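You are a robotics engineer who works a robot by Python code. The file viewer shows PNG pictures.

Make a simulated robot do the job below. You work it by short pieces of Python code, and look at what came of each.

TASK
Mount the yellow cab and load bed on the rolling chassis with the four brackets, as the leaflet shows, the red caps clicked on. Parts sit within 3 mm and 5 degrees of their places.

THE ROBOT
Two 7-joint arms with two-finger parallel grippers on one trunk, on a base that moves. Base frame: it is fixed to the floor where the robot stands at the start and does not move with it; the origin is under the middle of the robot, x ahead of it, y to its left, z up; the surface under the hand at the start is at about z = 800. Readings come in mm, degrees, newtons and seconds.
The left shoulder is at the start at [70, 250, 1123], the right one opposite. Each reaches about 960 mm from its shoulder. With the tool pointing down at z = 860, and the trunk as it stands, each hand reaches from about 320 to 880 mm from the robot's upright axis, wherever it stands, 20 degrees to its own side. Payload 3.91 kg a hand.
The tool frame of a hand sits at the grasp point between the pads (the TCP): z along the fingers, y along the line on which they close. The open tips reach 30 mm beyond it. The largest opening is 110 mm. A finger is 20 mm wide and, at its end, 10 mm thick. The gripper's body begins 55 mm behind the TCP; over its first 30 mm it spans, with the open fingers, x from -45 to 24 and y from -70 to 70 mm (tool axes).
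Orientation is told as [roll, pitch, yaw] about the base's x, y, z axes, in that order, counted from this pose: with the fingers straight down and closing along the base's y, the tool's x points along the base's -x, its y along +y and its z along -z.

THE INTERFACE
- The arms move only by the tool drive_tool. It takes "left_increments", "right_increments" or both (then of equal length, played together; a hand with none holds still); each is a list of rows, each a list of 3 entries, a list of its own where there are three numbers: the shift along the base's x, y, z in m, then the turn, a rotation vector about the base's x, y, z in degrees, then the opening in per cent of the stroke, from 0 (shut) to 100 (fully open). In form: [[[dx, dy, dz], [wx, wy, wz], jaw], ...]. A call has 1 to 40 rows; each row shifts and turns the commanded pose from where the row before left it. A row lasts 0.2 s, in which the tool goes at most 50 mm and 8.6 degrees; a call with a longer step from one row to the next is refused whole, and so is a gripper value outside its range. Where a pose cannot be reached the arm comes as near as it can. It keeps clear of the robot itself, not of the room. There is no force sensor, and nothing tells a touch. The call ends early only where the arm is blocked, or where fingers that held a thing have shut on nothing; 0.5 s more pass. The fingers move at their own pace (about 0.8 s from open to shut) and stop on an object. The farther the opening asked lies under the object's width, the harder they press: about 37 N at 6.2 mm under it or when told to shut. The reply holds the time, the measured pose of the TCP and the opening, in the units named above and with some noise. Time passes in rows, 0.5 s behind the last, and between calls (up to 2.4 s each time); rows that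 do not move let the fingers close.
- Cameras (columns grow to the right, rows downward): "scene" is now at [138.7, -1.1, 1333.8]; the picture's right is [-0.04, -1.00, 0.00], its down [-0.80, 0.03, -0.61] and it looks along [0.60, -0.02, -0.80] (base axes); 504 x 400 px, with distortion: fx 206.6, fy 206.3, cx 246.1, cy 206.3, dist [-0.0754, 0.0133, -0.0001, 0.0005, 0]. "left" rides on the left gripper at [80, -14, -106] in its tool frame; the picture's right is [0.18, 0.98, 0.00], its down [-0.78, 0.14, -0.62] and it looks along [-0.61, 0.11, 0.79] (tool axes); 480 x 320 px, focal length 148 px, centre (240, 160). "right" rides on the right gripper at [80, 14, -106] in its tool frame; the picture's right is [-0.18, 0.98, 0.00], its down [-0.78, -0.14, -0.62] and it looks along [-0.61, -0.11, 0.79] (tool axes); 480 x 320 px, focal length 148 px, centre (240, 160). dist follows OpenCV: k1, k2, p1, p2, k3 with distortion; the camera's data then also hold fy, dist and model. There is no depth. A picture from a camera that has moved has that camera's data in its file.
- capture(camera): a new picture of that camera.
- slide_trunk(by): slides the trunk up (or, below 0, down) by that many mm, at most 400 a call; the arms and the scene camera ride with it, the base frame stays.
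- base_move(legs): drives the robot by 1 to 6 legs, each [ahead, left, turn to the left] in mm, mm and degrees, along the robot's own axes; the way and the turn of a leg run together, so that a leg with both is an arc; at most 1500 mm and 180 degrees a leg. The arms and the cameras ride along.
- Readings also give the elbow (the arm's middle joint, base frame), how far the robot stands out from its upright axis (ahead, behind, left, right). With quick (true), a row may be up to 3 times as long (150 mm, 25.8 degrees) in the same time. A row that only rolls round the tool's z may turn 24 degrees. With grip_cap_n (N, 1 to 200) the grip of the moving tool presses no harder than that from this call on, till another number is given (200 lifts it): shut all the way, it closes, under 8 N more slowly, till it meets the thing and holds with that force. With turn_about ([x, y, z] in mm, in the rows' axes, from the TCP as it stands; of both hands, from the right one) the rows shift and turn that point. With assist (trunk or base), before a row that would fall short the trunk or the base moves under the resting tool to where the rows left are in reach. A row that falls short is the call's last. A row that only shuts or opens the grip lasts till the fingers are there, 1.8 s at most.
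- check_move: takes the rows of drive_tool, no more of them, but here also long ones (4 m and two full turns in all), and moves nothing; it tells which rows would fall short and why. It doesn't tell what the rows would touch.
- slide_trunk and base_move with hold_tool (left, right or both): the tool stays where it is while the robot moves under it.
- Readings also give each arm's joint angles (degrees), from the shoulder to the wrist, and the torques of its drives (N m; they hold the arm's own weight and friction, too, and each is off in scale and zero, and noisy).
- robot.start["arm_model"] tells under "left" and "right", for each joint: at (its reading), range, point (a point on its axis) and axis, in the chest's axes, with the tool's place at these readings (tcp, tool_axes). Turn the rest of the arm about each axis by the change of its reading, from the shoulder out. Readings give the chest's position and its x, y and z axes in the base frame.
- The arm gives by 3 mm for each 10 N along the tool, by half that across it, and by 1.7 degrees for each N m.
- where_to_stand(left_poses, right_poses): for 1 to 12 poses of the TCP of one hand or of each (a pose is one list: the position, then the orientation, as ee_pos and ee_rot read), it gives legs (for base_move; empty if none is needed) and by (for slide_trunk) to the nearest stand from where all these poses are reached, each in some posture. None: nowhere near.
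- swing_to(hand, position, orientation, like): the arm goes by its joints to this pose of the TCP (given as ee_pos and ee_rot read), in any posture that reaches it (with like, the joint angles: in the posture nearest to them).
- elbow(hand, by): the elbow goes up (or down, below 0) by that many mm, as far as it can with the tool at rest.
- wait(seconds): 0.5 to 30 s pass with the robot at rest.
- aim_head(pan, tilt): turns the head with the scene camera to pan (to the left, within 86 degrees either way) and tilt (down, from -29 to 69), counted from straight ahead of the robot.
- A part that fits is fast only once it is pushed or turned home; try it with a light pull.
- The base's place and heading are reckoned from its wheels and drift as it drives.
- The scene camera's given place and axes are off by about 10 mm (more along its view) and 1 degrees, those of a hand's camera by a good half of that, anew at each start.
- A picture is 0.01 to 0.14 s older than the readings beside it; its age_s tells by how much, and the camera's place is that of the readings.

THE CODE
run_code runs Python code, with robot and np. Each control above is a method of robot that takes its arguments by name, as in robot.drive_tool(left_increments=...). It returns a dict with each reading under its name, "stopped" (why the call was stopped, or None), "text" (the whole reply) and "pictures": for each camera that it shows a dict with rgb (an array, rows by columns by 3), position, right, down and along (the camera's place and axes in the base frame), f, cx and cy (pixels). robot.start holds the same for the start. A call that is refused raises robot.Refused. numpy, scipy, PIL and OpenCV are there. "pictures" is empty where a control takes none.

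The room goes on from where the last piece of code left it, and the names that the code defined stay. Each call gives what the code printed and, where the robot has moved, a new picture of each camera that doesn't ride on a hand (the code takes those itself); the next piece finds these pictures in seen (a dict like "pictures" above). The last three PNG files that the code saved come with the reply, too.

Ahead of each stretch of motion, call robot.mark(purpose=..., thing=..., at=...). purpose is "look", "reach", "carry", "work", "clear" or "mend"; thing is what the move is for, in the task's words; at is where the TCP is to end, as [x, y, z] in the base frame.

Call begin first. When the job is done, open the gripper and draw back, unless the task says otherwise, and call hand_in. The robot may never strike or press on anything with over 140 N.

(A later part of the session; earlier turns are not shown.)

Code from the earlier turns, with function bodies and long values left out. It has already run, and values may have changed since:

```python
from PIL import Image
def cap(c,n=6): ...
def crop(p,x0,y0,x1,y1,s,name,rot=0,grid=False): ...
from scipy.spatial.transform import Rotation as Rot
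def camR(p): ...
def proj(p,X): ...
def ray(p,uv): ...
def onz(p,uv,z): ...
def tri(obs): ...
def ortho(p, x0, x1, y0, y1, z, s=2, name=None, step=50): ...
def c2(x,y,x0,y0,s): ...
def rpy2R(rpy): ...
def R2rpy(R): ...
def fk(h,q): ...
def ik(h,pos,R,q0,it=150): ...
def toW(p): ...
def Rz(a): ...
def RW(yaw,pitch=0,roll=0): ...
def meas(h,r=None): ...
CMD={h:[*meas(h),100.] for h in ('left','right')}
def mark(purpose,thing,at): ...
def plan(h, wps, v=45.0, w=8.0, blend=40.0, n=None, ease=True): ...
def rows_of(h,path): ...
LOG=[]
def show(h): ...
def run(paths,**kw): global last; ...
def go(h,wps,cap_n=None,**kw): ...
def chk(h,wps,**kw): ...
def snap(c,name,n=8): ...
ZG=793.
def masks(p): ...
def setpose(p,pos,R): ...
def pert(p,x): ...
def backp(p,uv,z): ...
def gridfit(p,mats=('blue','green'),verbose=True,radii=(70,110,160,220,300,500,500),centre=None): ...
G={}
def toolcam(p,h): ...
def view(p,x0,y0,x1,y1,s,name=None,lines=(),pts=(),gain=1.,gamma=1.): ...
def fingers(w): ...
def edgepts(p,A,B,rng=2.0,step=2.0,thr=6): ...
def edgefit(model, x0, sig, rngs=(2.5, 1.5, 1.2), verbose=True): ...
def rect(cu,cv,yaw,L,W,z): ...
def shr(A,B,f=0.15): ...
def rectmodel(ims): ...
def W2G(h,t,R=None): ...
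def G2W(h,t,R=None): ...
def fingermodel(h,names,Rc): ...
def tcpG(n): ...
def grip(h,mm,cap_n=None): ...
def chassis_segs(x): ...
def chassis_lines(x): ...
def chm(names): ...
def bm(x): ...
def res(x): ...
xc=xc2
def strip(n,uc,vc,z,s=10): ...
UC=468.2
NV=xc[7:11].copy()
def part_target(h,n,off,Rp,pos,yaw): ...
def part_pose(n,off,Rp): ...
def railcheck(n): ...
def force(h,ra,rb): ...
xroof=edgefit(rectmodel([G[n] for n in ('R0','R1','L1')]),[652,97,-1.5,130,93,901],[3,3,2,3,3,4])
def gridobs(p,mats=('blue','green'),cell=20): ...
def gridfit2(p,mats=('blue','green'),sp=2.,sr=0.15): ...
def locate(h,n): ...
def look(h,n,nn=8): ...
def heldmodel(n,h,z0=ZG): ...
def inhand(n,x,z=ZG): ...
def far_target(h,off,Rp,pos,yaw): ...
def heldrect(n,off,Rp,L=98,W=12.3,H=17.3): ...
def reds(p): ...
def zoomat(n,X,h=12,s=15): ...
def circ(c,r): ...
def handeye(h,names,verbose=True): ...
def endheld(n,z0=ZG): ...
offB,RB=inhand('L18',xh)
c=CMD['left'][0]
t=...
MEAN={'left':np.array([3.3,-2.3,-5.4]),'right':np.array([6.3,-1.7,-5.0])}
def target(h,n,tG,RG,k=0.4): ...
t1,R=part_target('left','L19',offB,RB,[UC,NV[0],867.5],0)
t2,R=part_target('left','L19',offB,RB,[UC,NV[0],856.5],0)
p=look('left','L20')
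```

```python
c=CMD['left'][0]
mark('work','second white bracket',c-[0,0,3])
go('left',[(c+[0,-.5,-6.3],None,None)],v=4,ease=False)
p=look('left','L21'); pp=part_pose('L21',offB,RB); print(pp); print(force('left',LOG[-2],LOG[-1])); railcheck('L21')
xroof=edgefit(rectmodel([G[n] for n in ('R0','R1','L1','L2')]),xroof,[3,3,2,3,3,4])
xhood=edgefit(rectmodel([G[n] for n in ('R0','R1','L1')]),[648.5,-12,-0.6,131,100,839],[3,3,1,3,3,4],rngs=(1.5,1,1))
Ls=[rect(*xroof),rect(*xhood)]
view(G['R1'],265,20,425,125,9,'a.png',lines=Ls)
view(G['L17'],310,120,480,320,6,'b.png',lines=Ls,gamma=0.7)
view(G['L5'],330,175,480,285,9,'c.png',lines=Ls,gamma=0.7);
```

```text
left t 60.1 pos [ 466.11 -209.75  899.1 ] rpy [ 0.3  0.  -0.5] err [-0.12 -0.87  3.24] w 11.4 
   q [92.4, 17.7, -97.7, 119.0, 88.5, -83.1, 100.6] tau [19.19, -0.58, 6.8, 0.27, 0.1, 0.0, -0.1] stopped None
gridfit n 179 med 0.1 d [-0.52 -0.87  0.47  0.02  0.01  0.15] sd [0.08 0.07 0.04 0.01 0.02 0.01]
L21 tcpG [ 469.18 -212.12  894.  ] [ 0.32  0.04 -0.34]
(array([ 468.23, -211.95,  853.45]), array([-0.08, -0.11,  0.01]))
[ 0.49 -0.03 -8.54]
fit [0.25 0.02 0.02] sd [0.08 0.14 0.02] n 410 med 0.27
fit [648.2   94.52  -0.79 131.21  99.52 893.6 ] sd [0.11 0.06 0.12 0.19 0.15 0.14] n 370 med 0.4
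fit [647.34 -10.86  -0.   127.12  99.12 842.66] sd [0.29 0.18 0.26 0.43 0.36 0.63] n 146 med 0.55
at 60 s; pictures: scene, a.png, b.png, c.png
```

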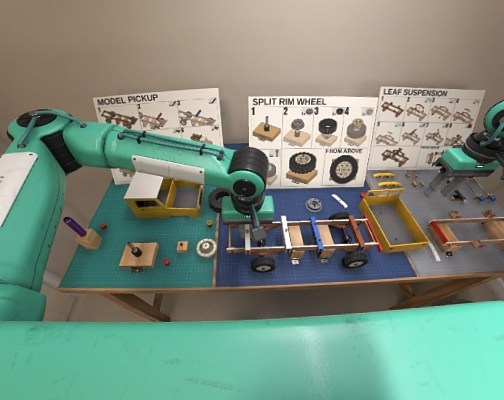

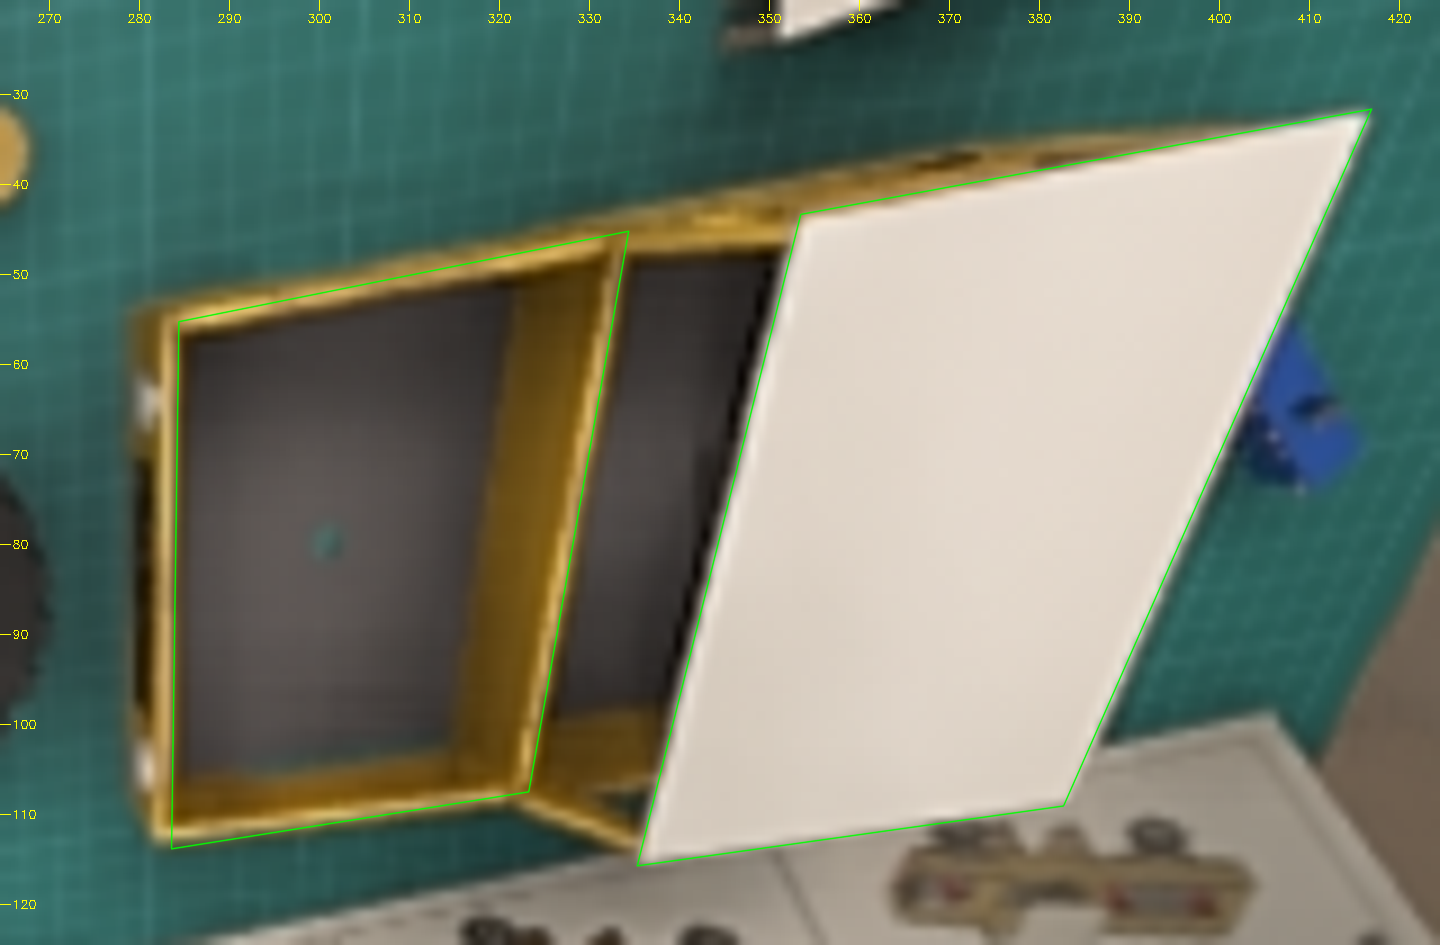

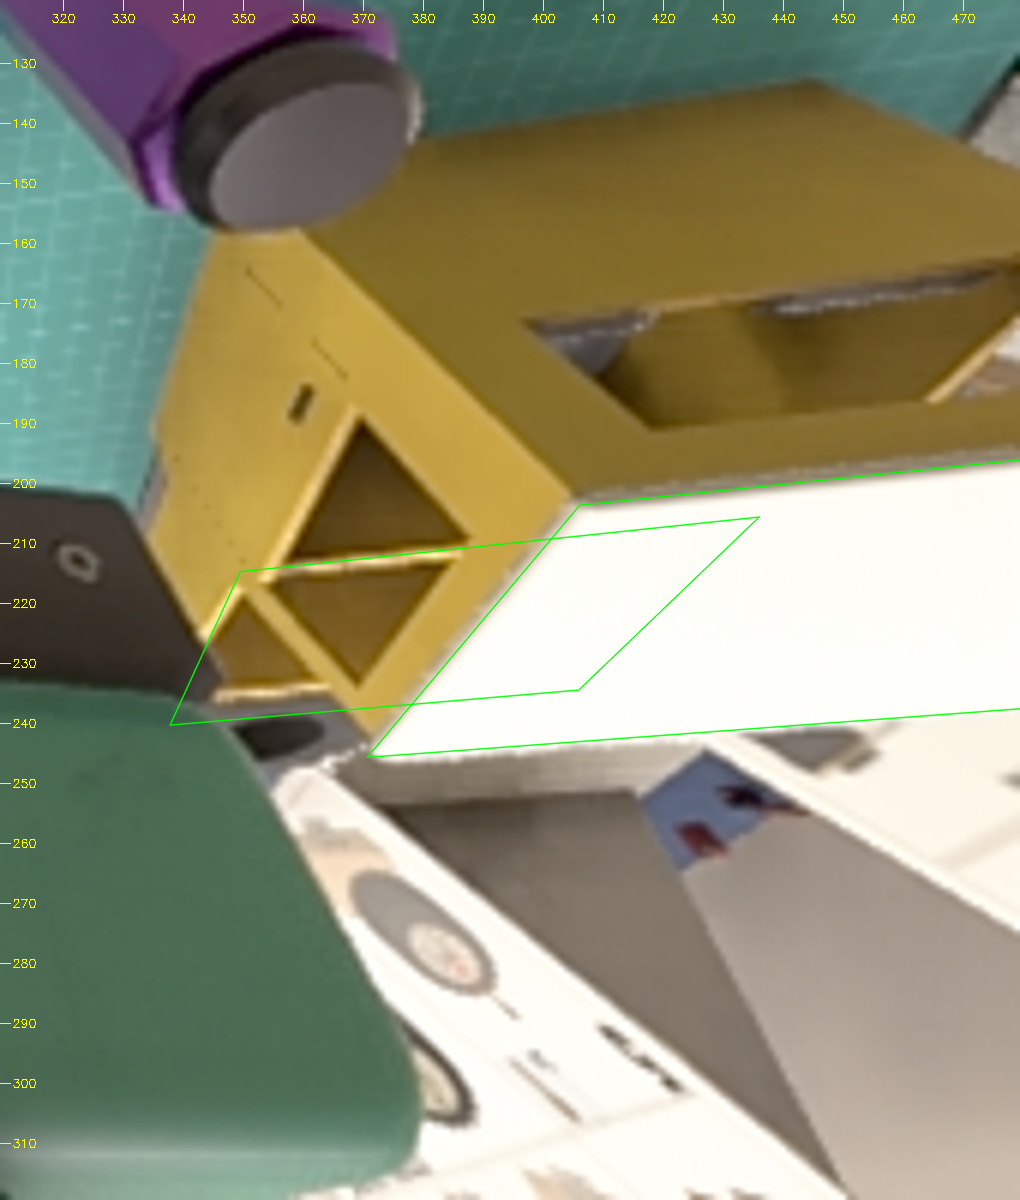

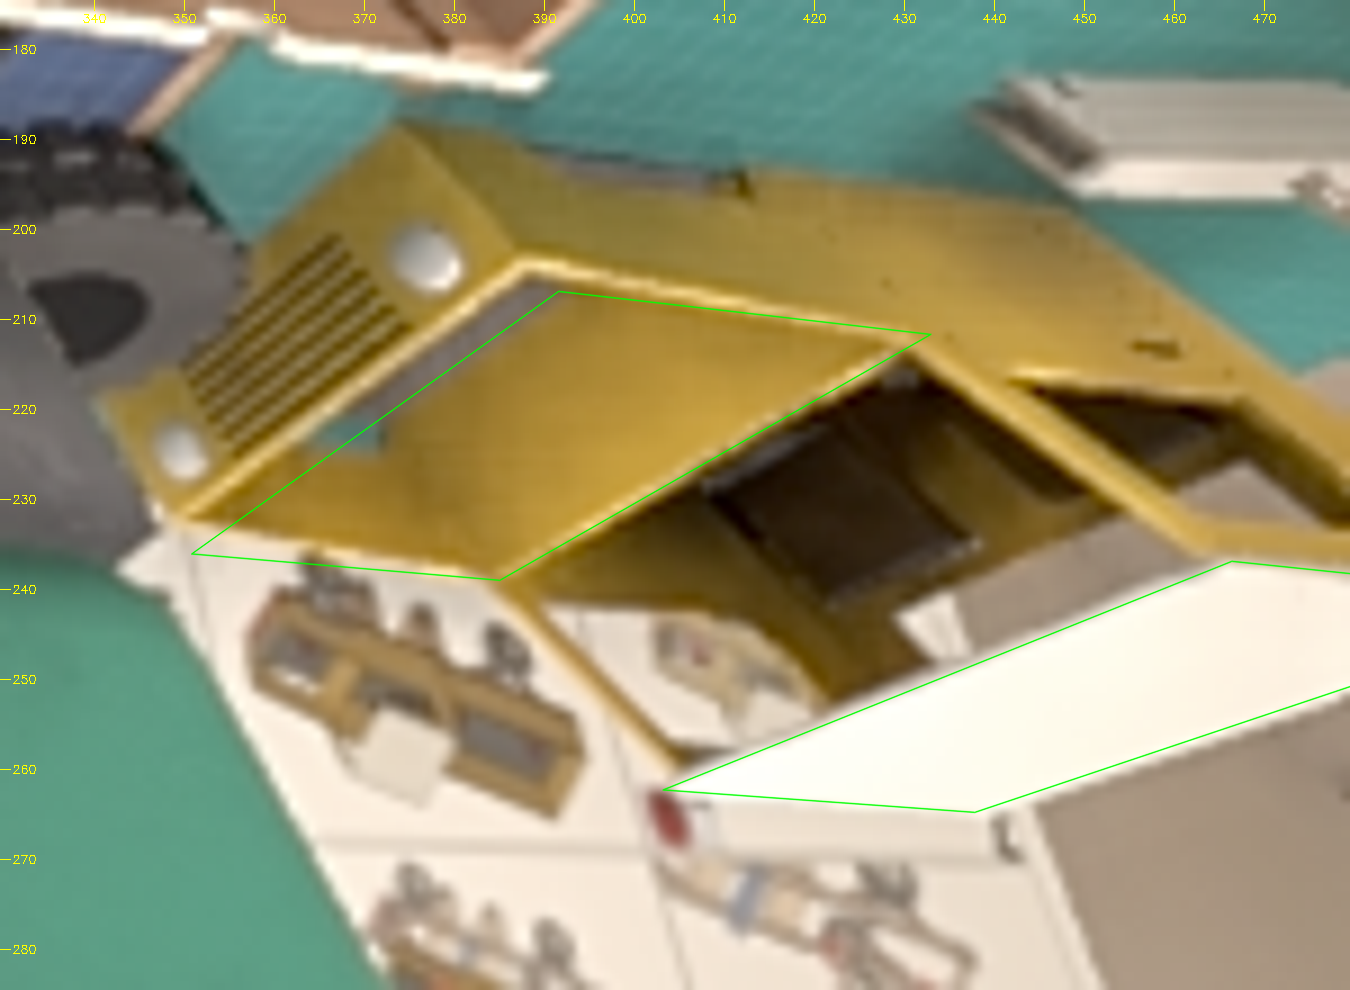

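```python
c=CMD['left'][0]; Rc=CMD['left'][1]
mark('clear','second white bracket',c+[0,0,60])
run({'left':[(c+[0,0,2.5],Rc,26/1.1)]*2})
tg=np.array([xroof[0],xroof[1],904.]); Rg=RW(xroof[2])
t=tg-MEAN['left']
mark('reach','yellow cab',t)
c=CMD['left'][0]
go('left',[(c+[0,0,62],None,34),([t[0]-4,t[1]-6,972],Rg,110),(t+[0,0,34],Rg,110)],blend=40)
p=look('left','L22')
view(p,0,0,480,240,3,'a.png',lines=[rect(*xroof)])
Image.fromarray(np.hstack([ortho(G[n],628,668,-26,14,796,9,None,step=10) for n in ('R0','R1','R2','L22')])).save('b.png')
```

```text
left t 60.9 pos [ 466.23 -210.09  898.4 ] rpy [ 0.3  0.1 -0.5] err [-0.   -1.21  0.04] w 26.2 
   q [92.4, 17.6, -97.7, 119.0, 88.5, -83.1, 100.6] tau [22.81, 0.51, 10.14, -0.2, 0.29, -0.11, -0.07] stopped None
left t 63.9 pos [645.36  97.19 943.5 ] rpy [ 0.1  0.1 -0.6] err [0.46 0.37 0.1 ] w 109.2 
   q [95.1, 53.3, -95.0, 101.7, 92.7, -88.4, 47.4] tau [22.45, -1.27, 10.15, -0.28, 0.11, -0.03, 0.0] stopped None
gridfit n 146 med 0.1 d [-1.39  0.51 -0.04 -0.03 -0.04 -0.06] sd [0.19 0.1  0.05 0.02 0.04 0.01]
L22 tcpG [647.64  95.84 937.87] [ 0.07  0.09 -0.65]
at 64 s; pictures: scene, a.png, b.png
```

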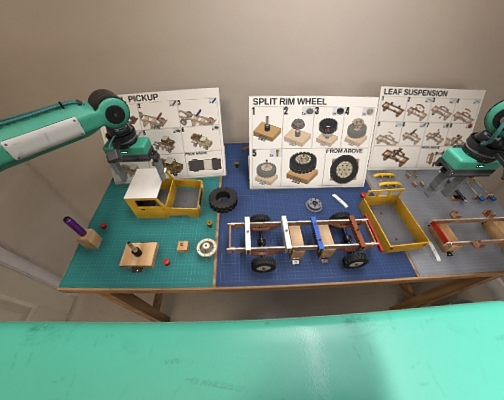

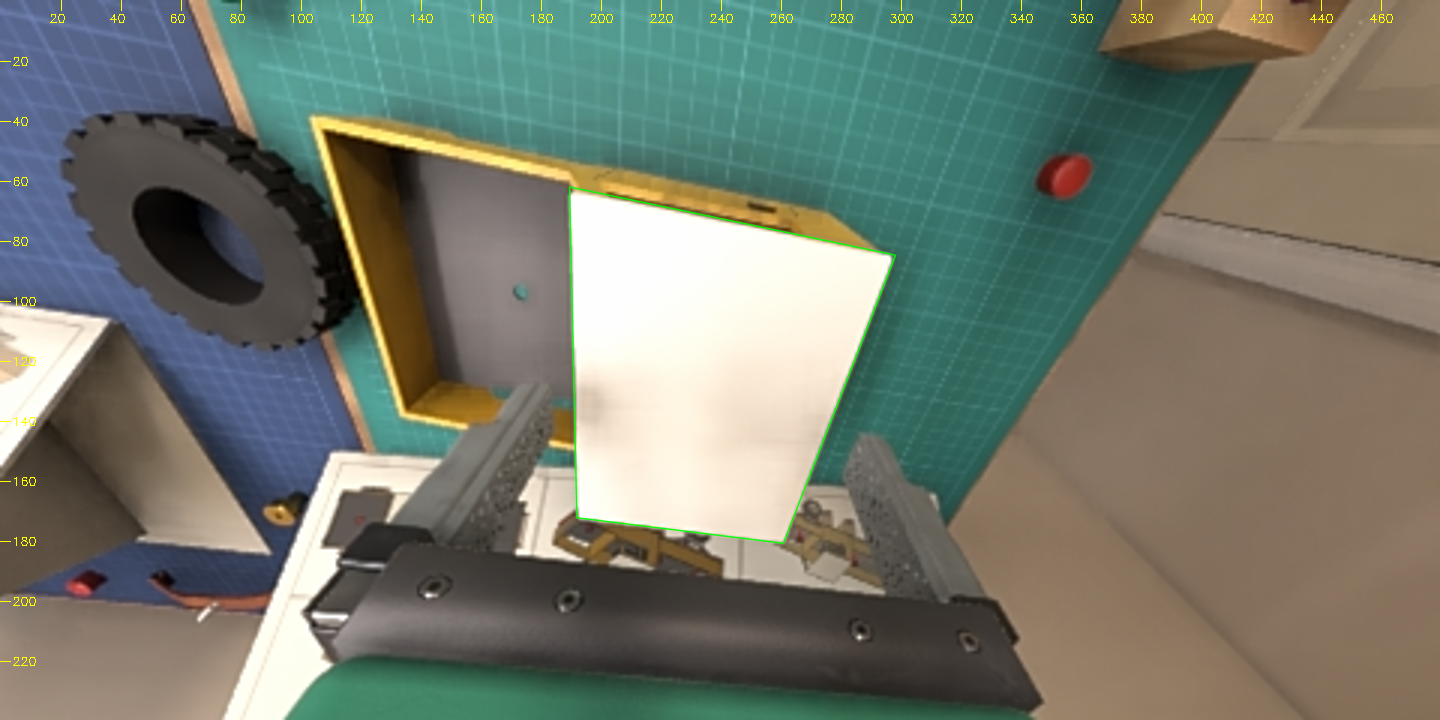

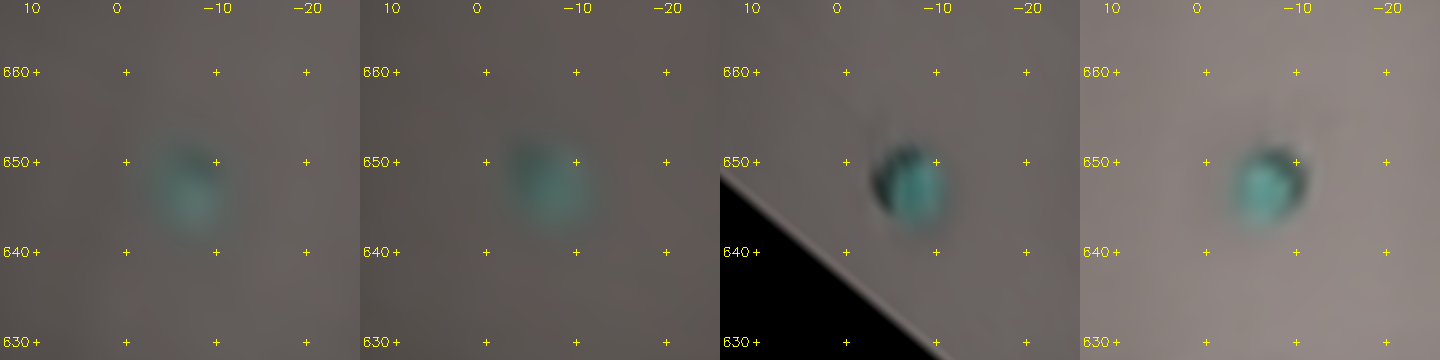

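```python
p=G['L22']; print(reds(p)); X=onz(p,(28.3,194),799); print(X)
view(p,0,90,130,230,9,'a.png',lines=[circ([X[0],X[1],793],8),circ([X[0],X[1],805],8)],gamma=0.8)
view(p,10,180,50,210,30,'b.png',lines=[circ([X[0],X[1],793],8),circ([X[0],X[1],805],8)],gamma=0.8)
ortho(p,680,1050,-450,-50,ZG,3,'c.png')
xroof=edgefit(rectmodel([G[n] for n in ('R1','L2','L22','L17')]),xroof,[3,3,2,3,3,4],rngs=(1.5,1))
```

```text
[(np.float64(354.6), np.float64(57.9), 156), (np.float64(26.1), np.float64(195.4), 31)]
[ 951.42 -395.25  799.  ]
fit [648.08  94.54  -0.61 130.62  98.98 894.13] sd [0.09 0.06 0.09 0.16 0.11 0.08] n 426 med 0.26
at 64 s; pictures: a.png, b.png, c.png
```

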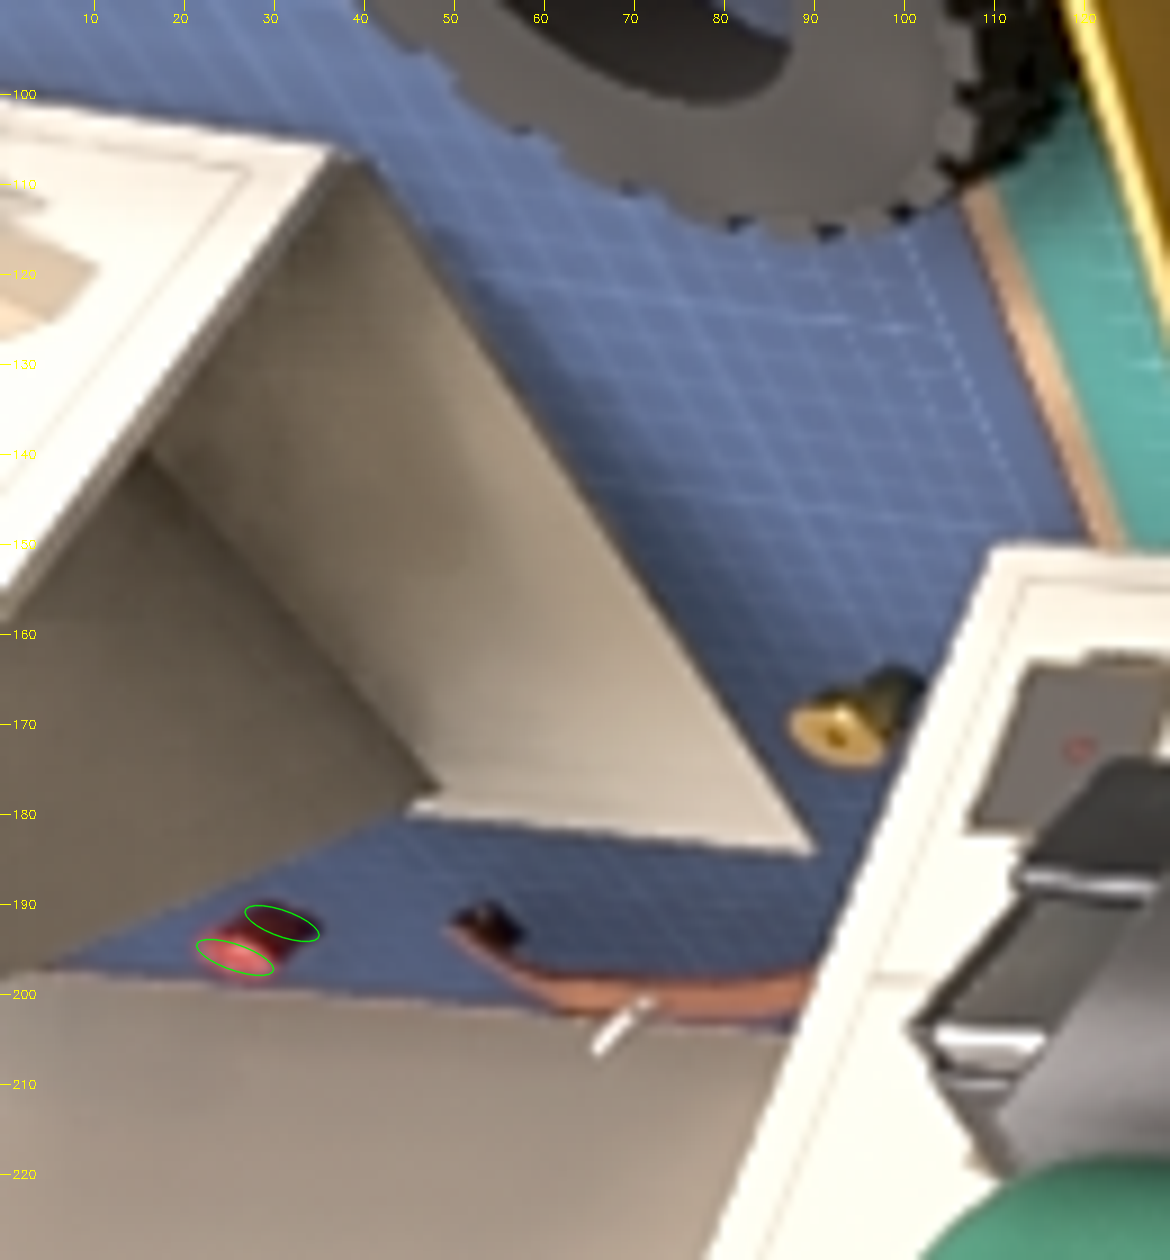

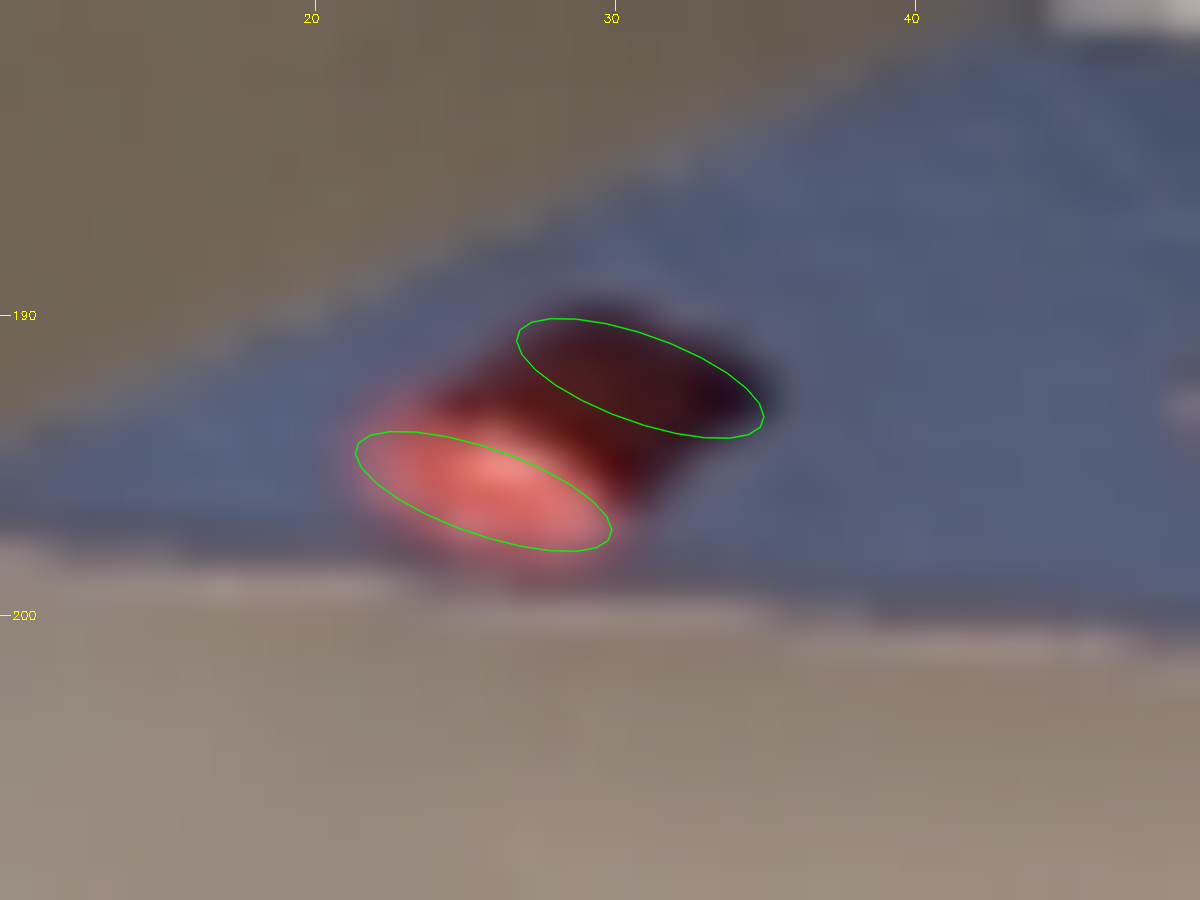

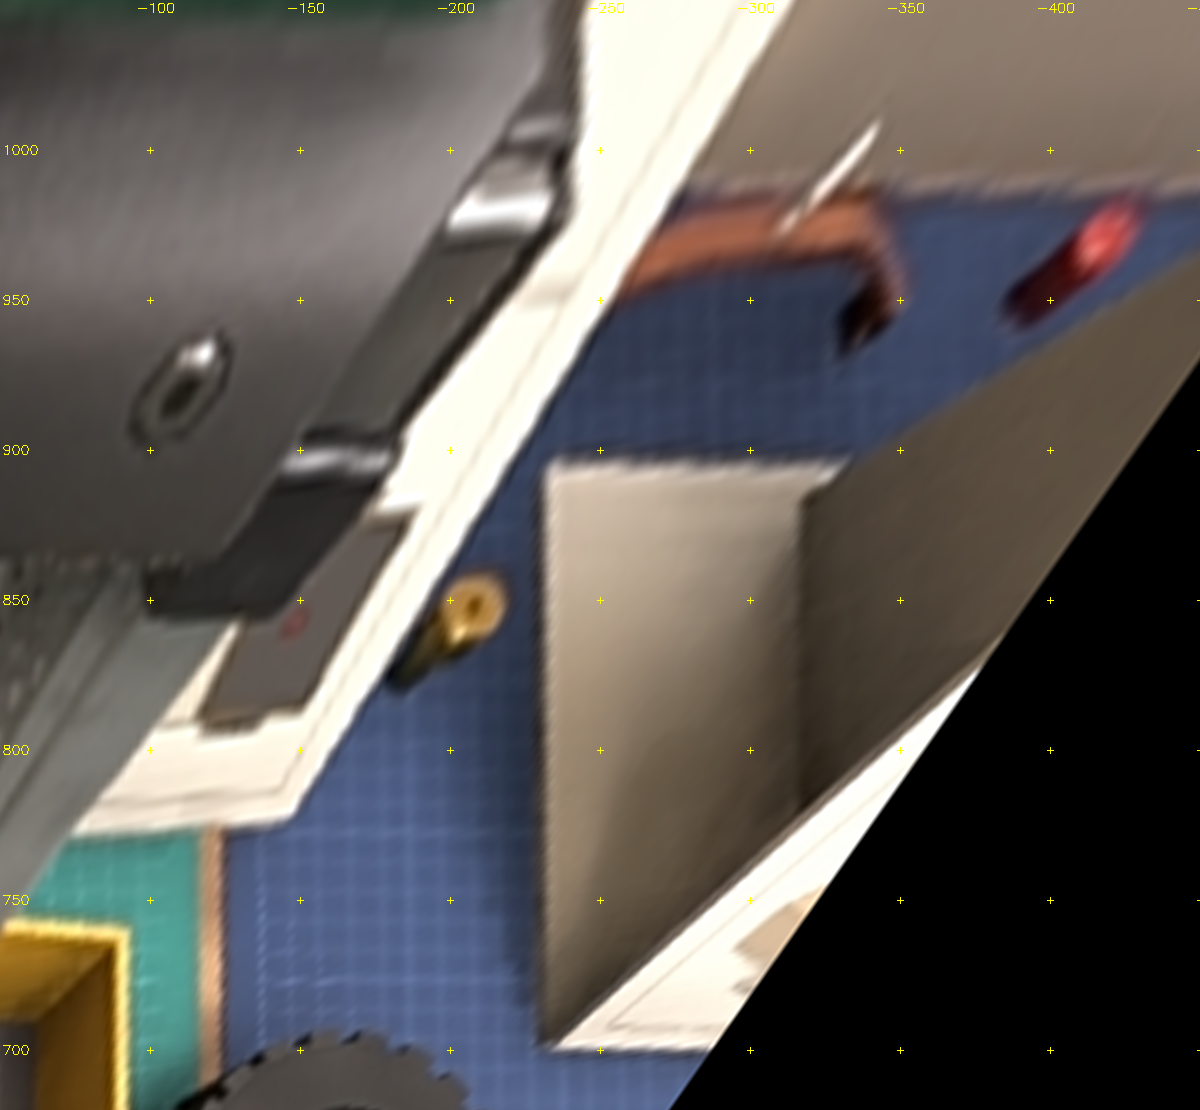

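```python
t,R=target('left','L22',[xroof[0],xroof[1],904.],xroof[2])
go('left',[(t,R,110)],v=22)
grip('left',0,35)
p=look('left','L23')
def roofheld(n):
    def m(x):
        c=rect(*x); p=G[n]
        return [(p,*shr(c[3],c[0],.05)),(p,c[0]*.97+c[1]*.03,c[0]*.62+c[1]*.38),(p,c[3]*.97+c[2]*.03,c[3]*.1+c[2]*.9)]
    return m
xh=edgefit(roofheld('L23'),xroof,[3,3,2,.01,.3,.1])
view(p,90,30,330,210,6,'a.png',lines=[rect(*xh)])
Image.fromarray(np.hstack([ortho(G[n],628,668,-26,14,796,12,None,step=10) for n in ('L22','L23')])).save('b.png')
```

```text
left t 64.9 pos [646.22  95.41 909.9 ] rpy [ 0.1  0.  -0.7] err [ 1.1  -0.64  0.42] w 109.2 
   q [92.0, 52.9, -95.8, 101.6, 90.2, -85.6, 47.8] tau [21.64, -0.85, 10.37, -0.47, 0.08, 0.01, 0.01] stopped None
left t 65.9 pos [646.41  95.35 910.  ] rpy [ 0.1  0.1 -0.7] err [ 1.3  -0.7   0.52] w 98.4 
   q [92.0, 52.9, -95.8, 101.6, 90.2, -85.7, 47.8] tau [22.77, -0.77, 10.99, -0.09, 0.23, -0.21, 0.0] stopped None
gridfit n 159 med 0.1 d [-1.77 -0.08  0.26  0.02 -0.06  0.  ] sd [0.13 0.09 0.04 0.02 0.03 0.01]
L23 tcpG [648.34  93.58 904.71] [ 0.11  0.07 -0.69]
fit [647.98  93.4   -0.83 130.62  98.82 894.12] sd [0.08 0.1  0.13 0.01 0.15 0.1 ] n 147 med 0.25
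at 66 s; pictures: scene, a.png, b.png
```

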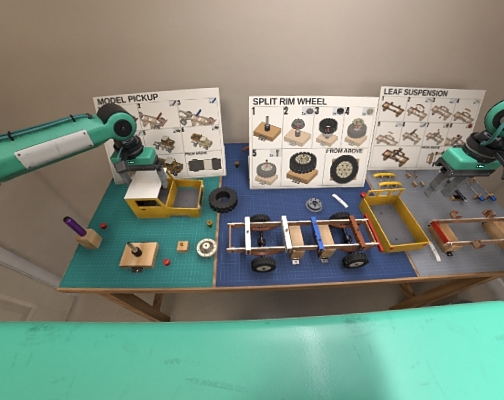

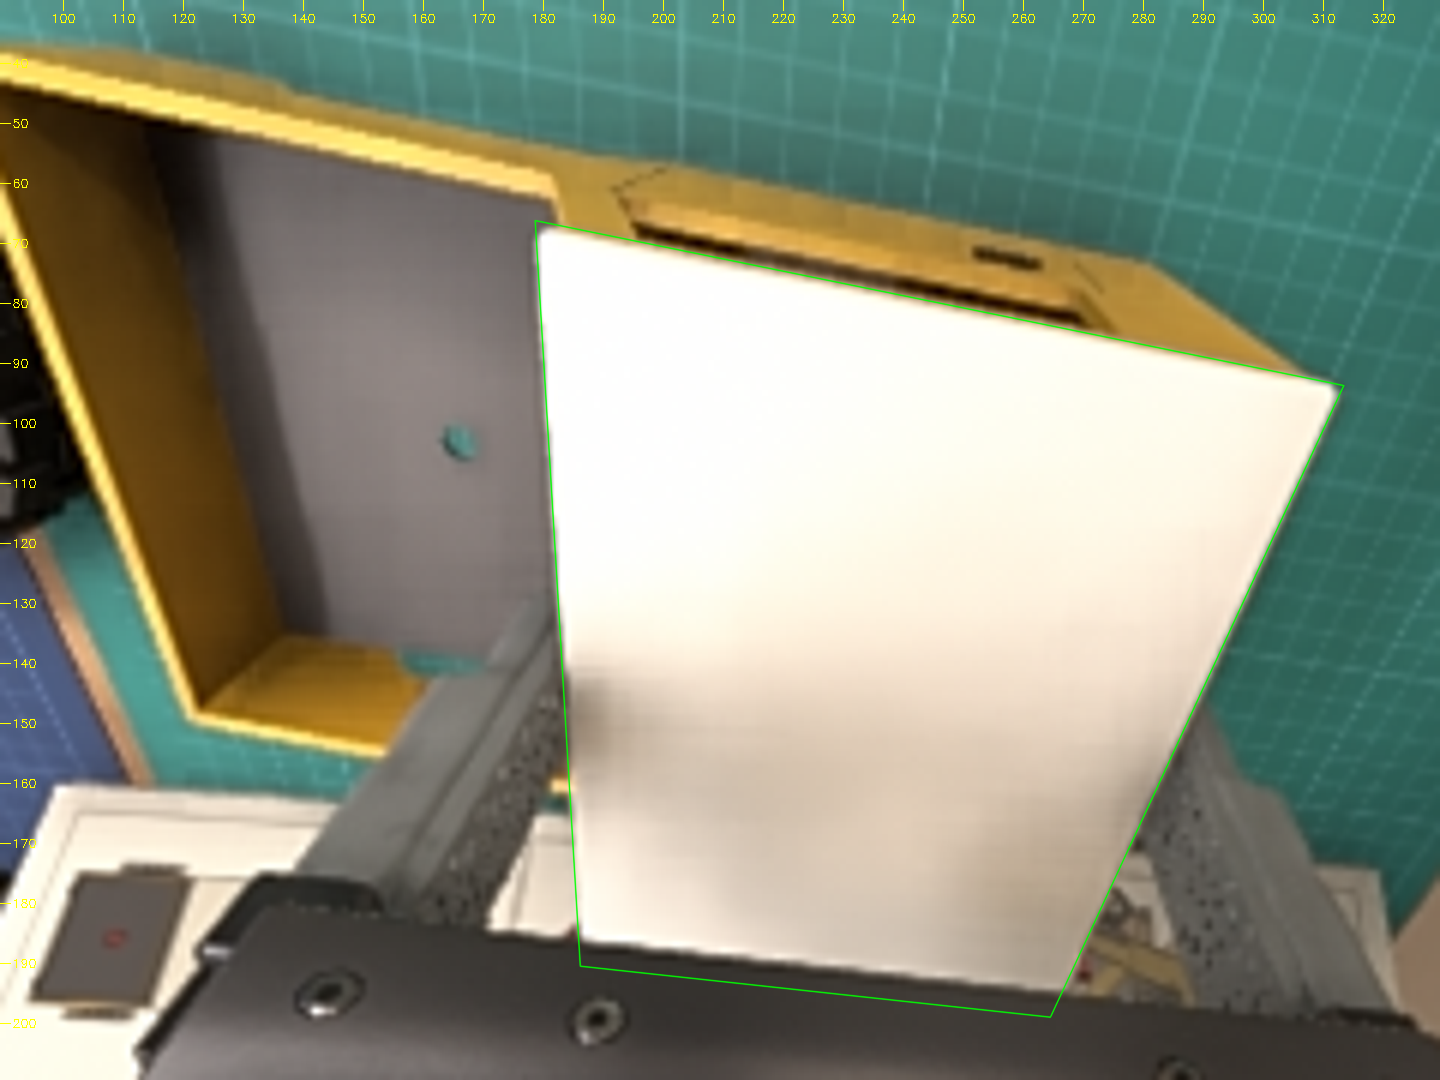

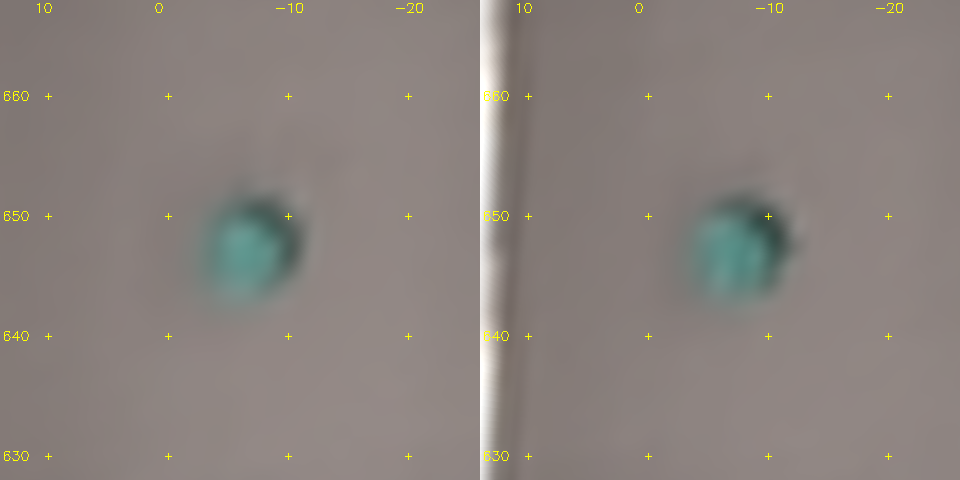

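```python
offC,RC=inhand('L23',[647.2,-7.9,-0.7])
print('brown post top',*tri([(G['R12'],c2(1219,148,0,0,3)),(G['L5'],c2(360,380,0,0,3))]))
def far_target(h,off,Rp,pos,yaw):
    R=RW(yaw)@Rp.T; return np.array(pos)-R@off-MEAN[h],R
t,R=far_target('left',offC,RC,[UC,NV[3],890],0); print(t,R2rpy(R))
mark('carry','yellow cab',t-[0,0,19])
c=CMD['left'][0]
wp=[(c+[0,0,130],None,None),([t[0]+4,t[1]+8,1040],R,None),(t,R,None)]
chk('left',wp,v=40,blend=35)
go('left',wp,v=40,blend=35)
p=look('left','L24'); print(part_pose('L24',offC,RC)); railcheck('L24')
view(p,0,0,480,240,3,'a.png',lines=chassis_lines(xc))
Image.fromarray(np.hstack([view(G[n],80,35,200,165,6) for n in ('L23','L24')])).save('b.png')
```

```text
in hand [  -0.2  -101.71  111.51] [ 0.11 -0.07  0.01]
brown post top [ 467.81 -505.36  882.85] [array([-0. , -0.4]), array([0.1, 0.4])]
[ 464.8  -402.01 1007.11] [0.11 0.07 0.01]
every row is in reach
left t 70.1 pos [ 465.53 -404.51 1007.6 ] rpy [ 0.4  0.  -0. ] err [ 0.73 -2.49  0.49] w 98.4 
   q [103.9, -9.6, -90.8, 91.4, 103.6, -86.8, 100.2] tau [23.08, 3.8, 11.67, -1.92, 0.1, 0.11, 0.02] stopped None
gridfit n 81 med 0.1 d [-1.53  0.35  0.13 -0.05  0.17 -0.02] sd [0.55 0.19 0.1  0.02 0.1  0.01]
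L24 tcpG [ 467.43 -406.04 1001.93] [ 0.35  0.19 -0.01]
(array([ 467.24, -507.07,  889.81]), array([ 0.23,  0.13, -0.02]))
fit [-1.02  0.75 -0.37] sd [0.16 0.48 0.05] n 124 med 0.54
at 70 s; pictures: scene, a.png, b.png
```

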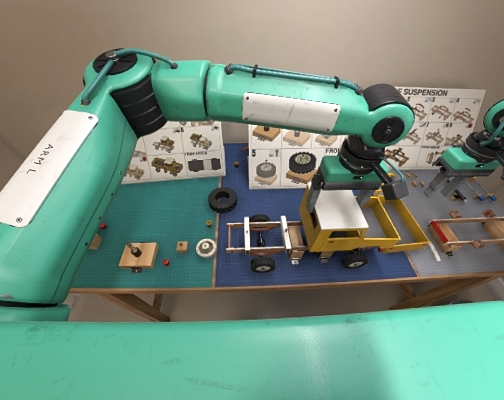

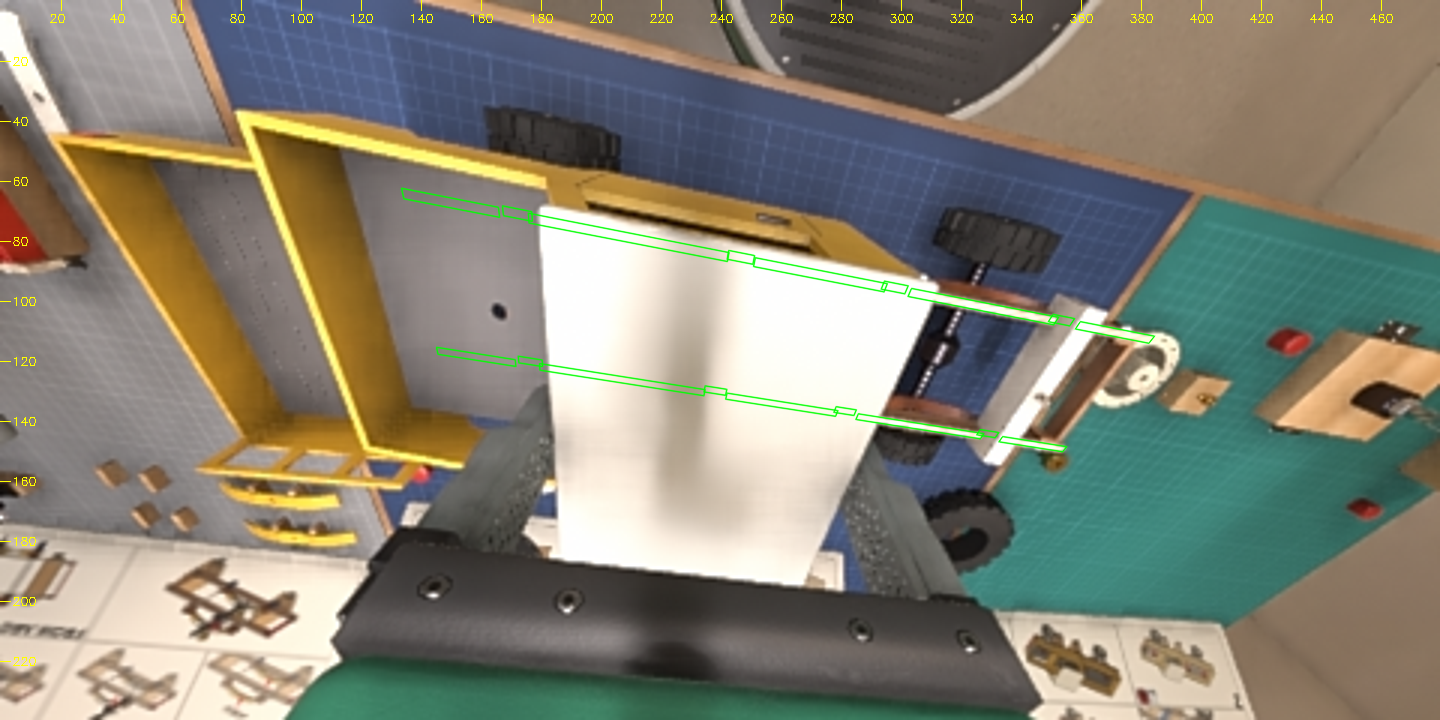

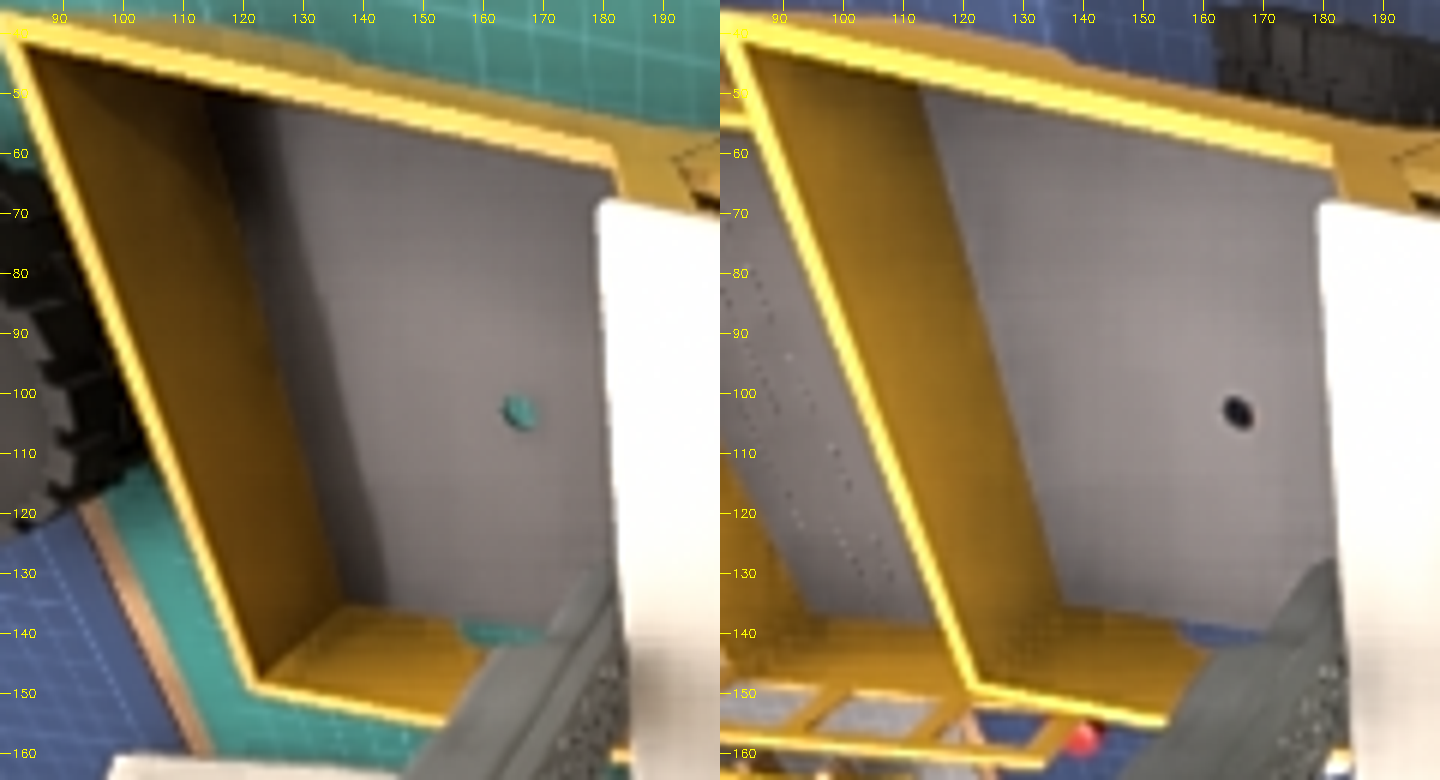

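```python
q=look('right','R13')
def cablines(pos,rpy):
    R=Rot.from_euler('xyz',rpy,degrees=True).as_matrix(); f=lambda L:[pos+R@np.array(a) for a in L]
    return [f(rect(0,101.3,0,130.6,99,101.1)),f(circ([0,0,3],4.2)),f([[-64.5,-56.5,0],[64.5,-56.5,0]]),f([[-64.5,-56.5,0],[-64.5,151,0]])]
pos,rpy=part_pose('L24',offC,RC)
view(q,320,0,480,120,9,'a.png',lines=cablines(pos,rpy))
view(G['L24'],285,60,400,165,11,'b.png',lines=chassis_lines(xc)+[rect(UC,NV[0],0,98.4,12.2,853.7+25.8)])
view(G['R2'],325,0,480,90,9,'c.png',lines=cablines(np.array([647.2,-7.1,793]),[0,0,-0.6]));
```

```text
gridfit n 51 med 0.1 d [-0.35 -0.74 -0.91 -0.01 -0.06 -0.03] sd [0.54 0.25 0.41 0.04 0.09 0.03]
R13 tcpG [ 516.99 -706.4   984.62] [ 0.18 -0.18  0.12]
at 70 s; pictures: a.png, b.png, c.png
```

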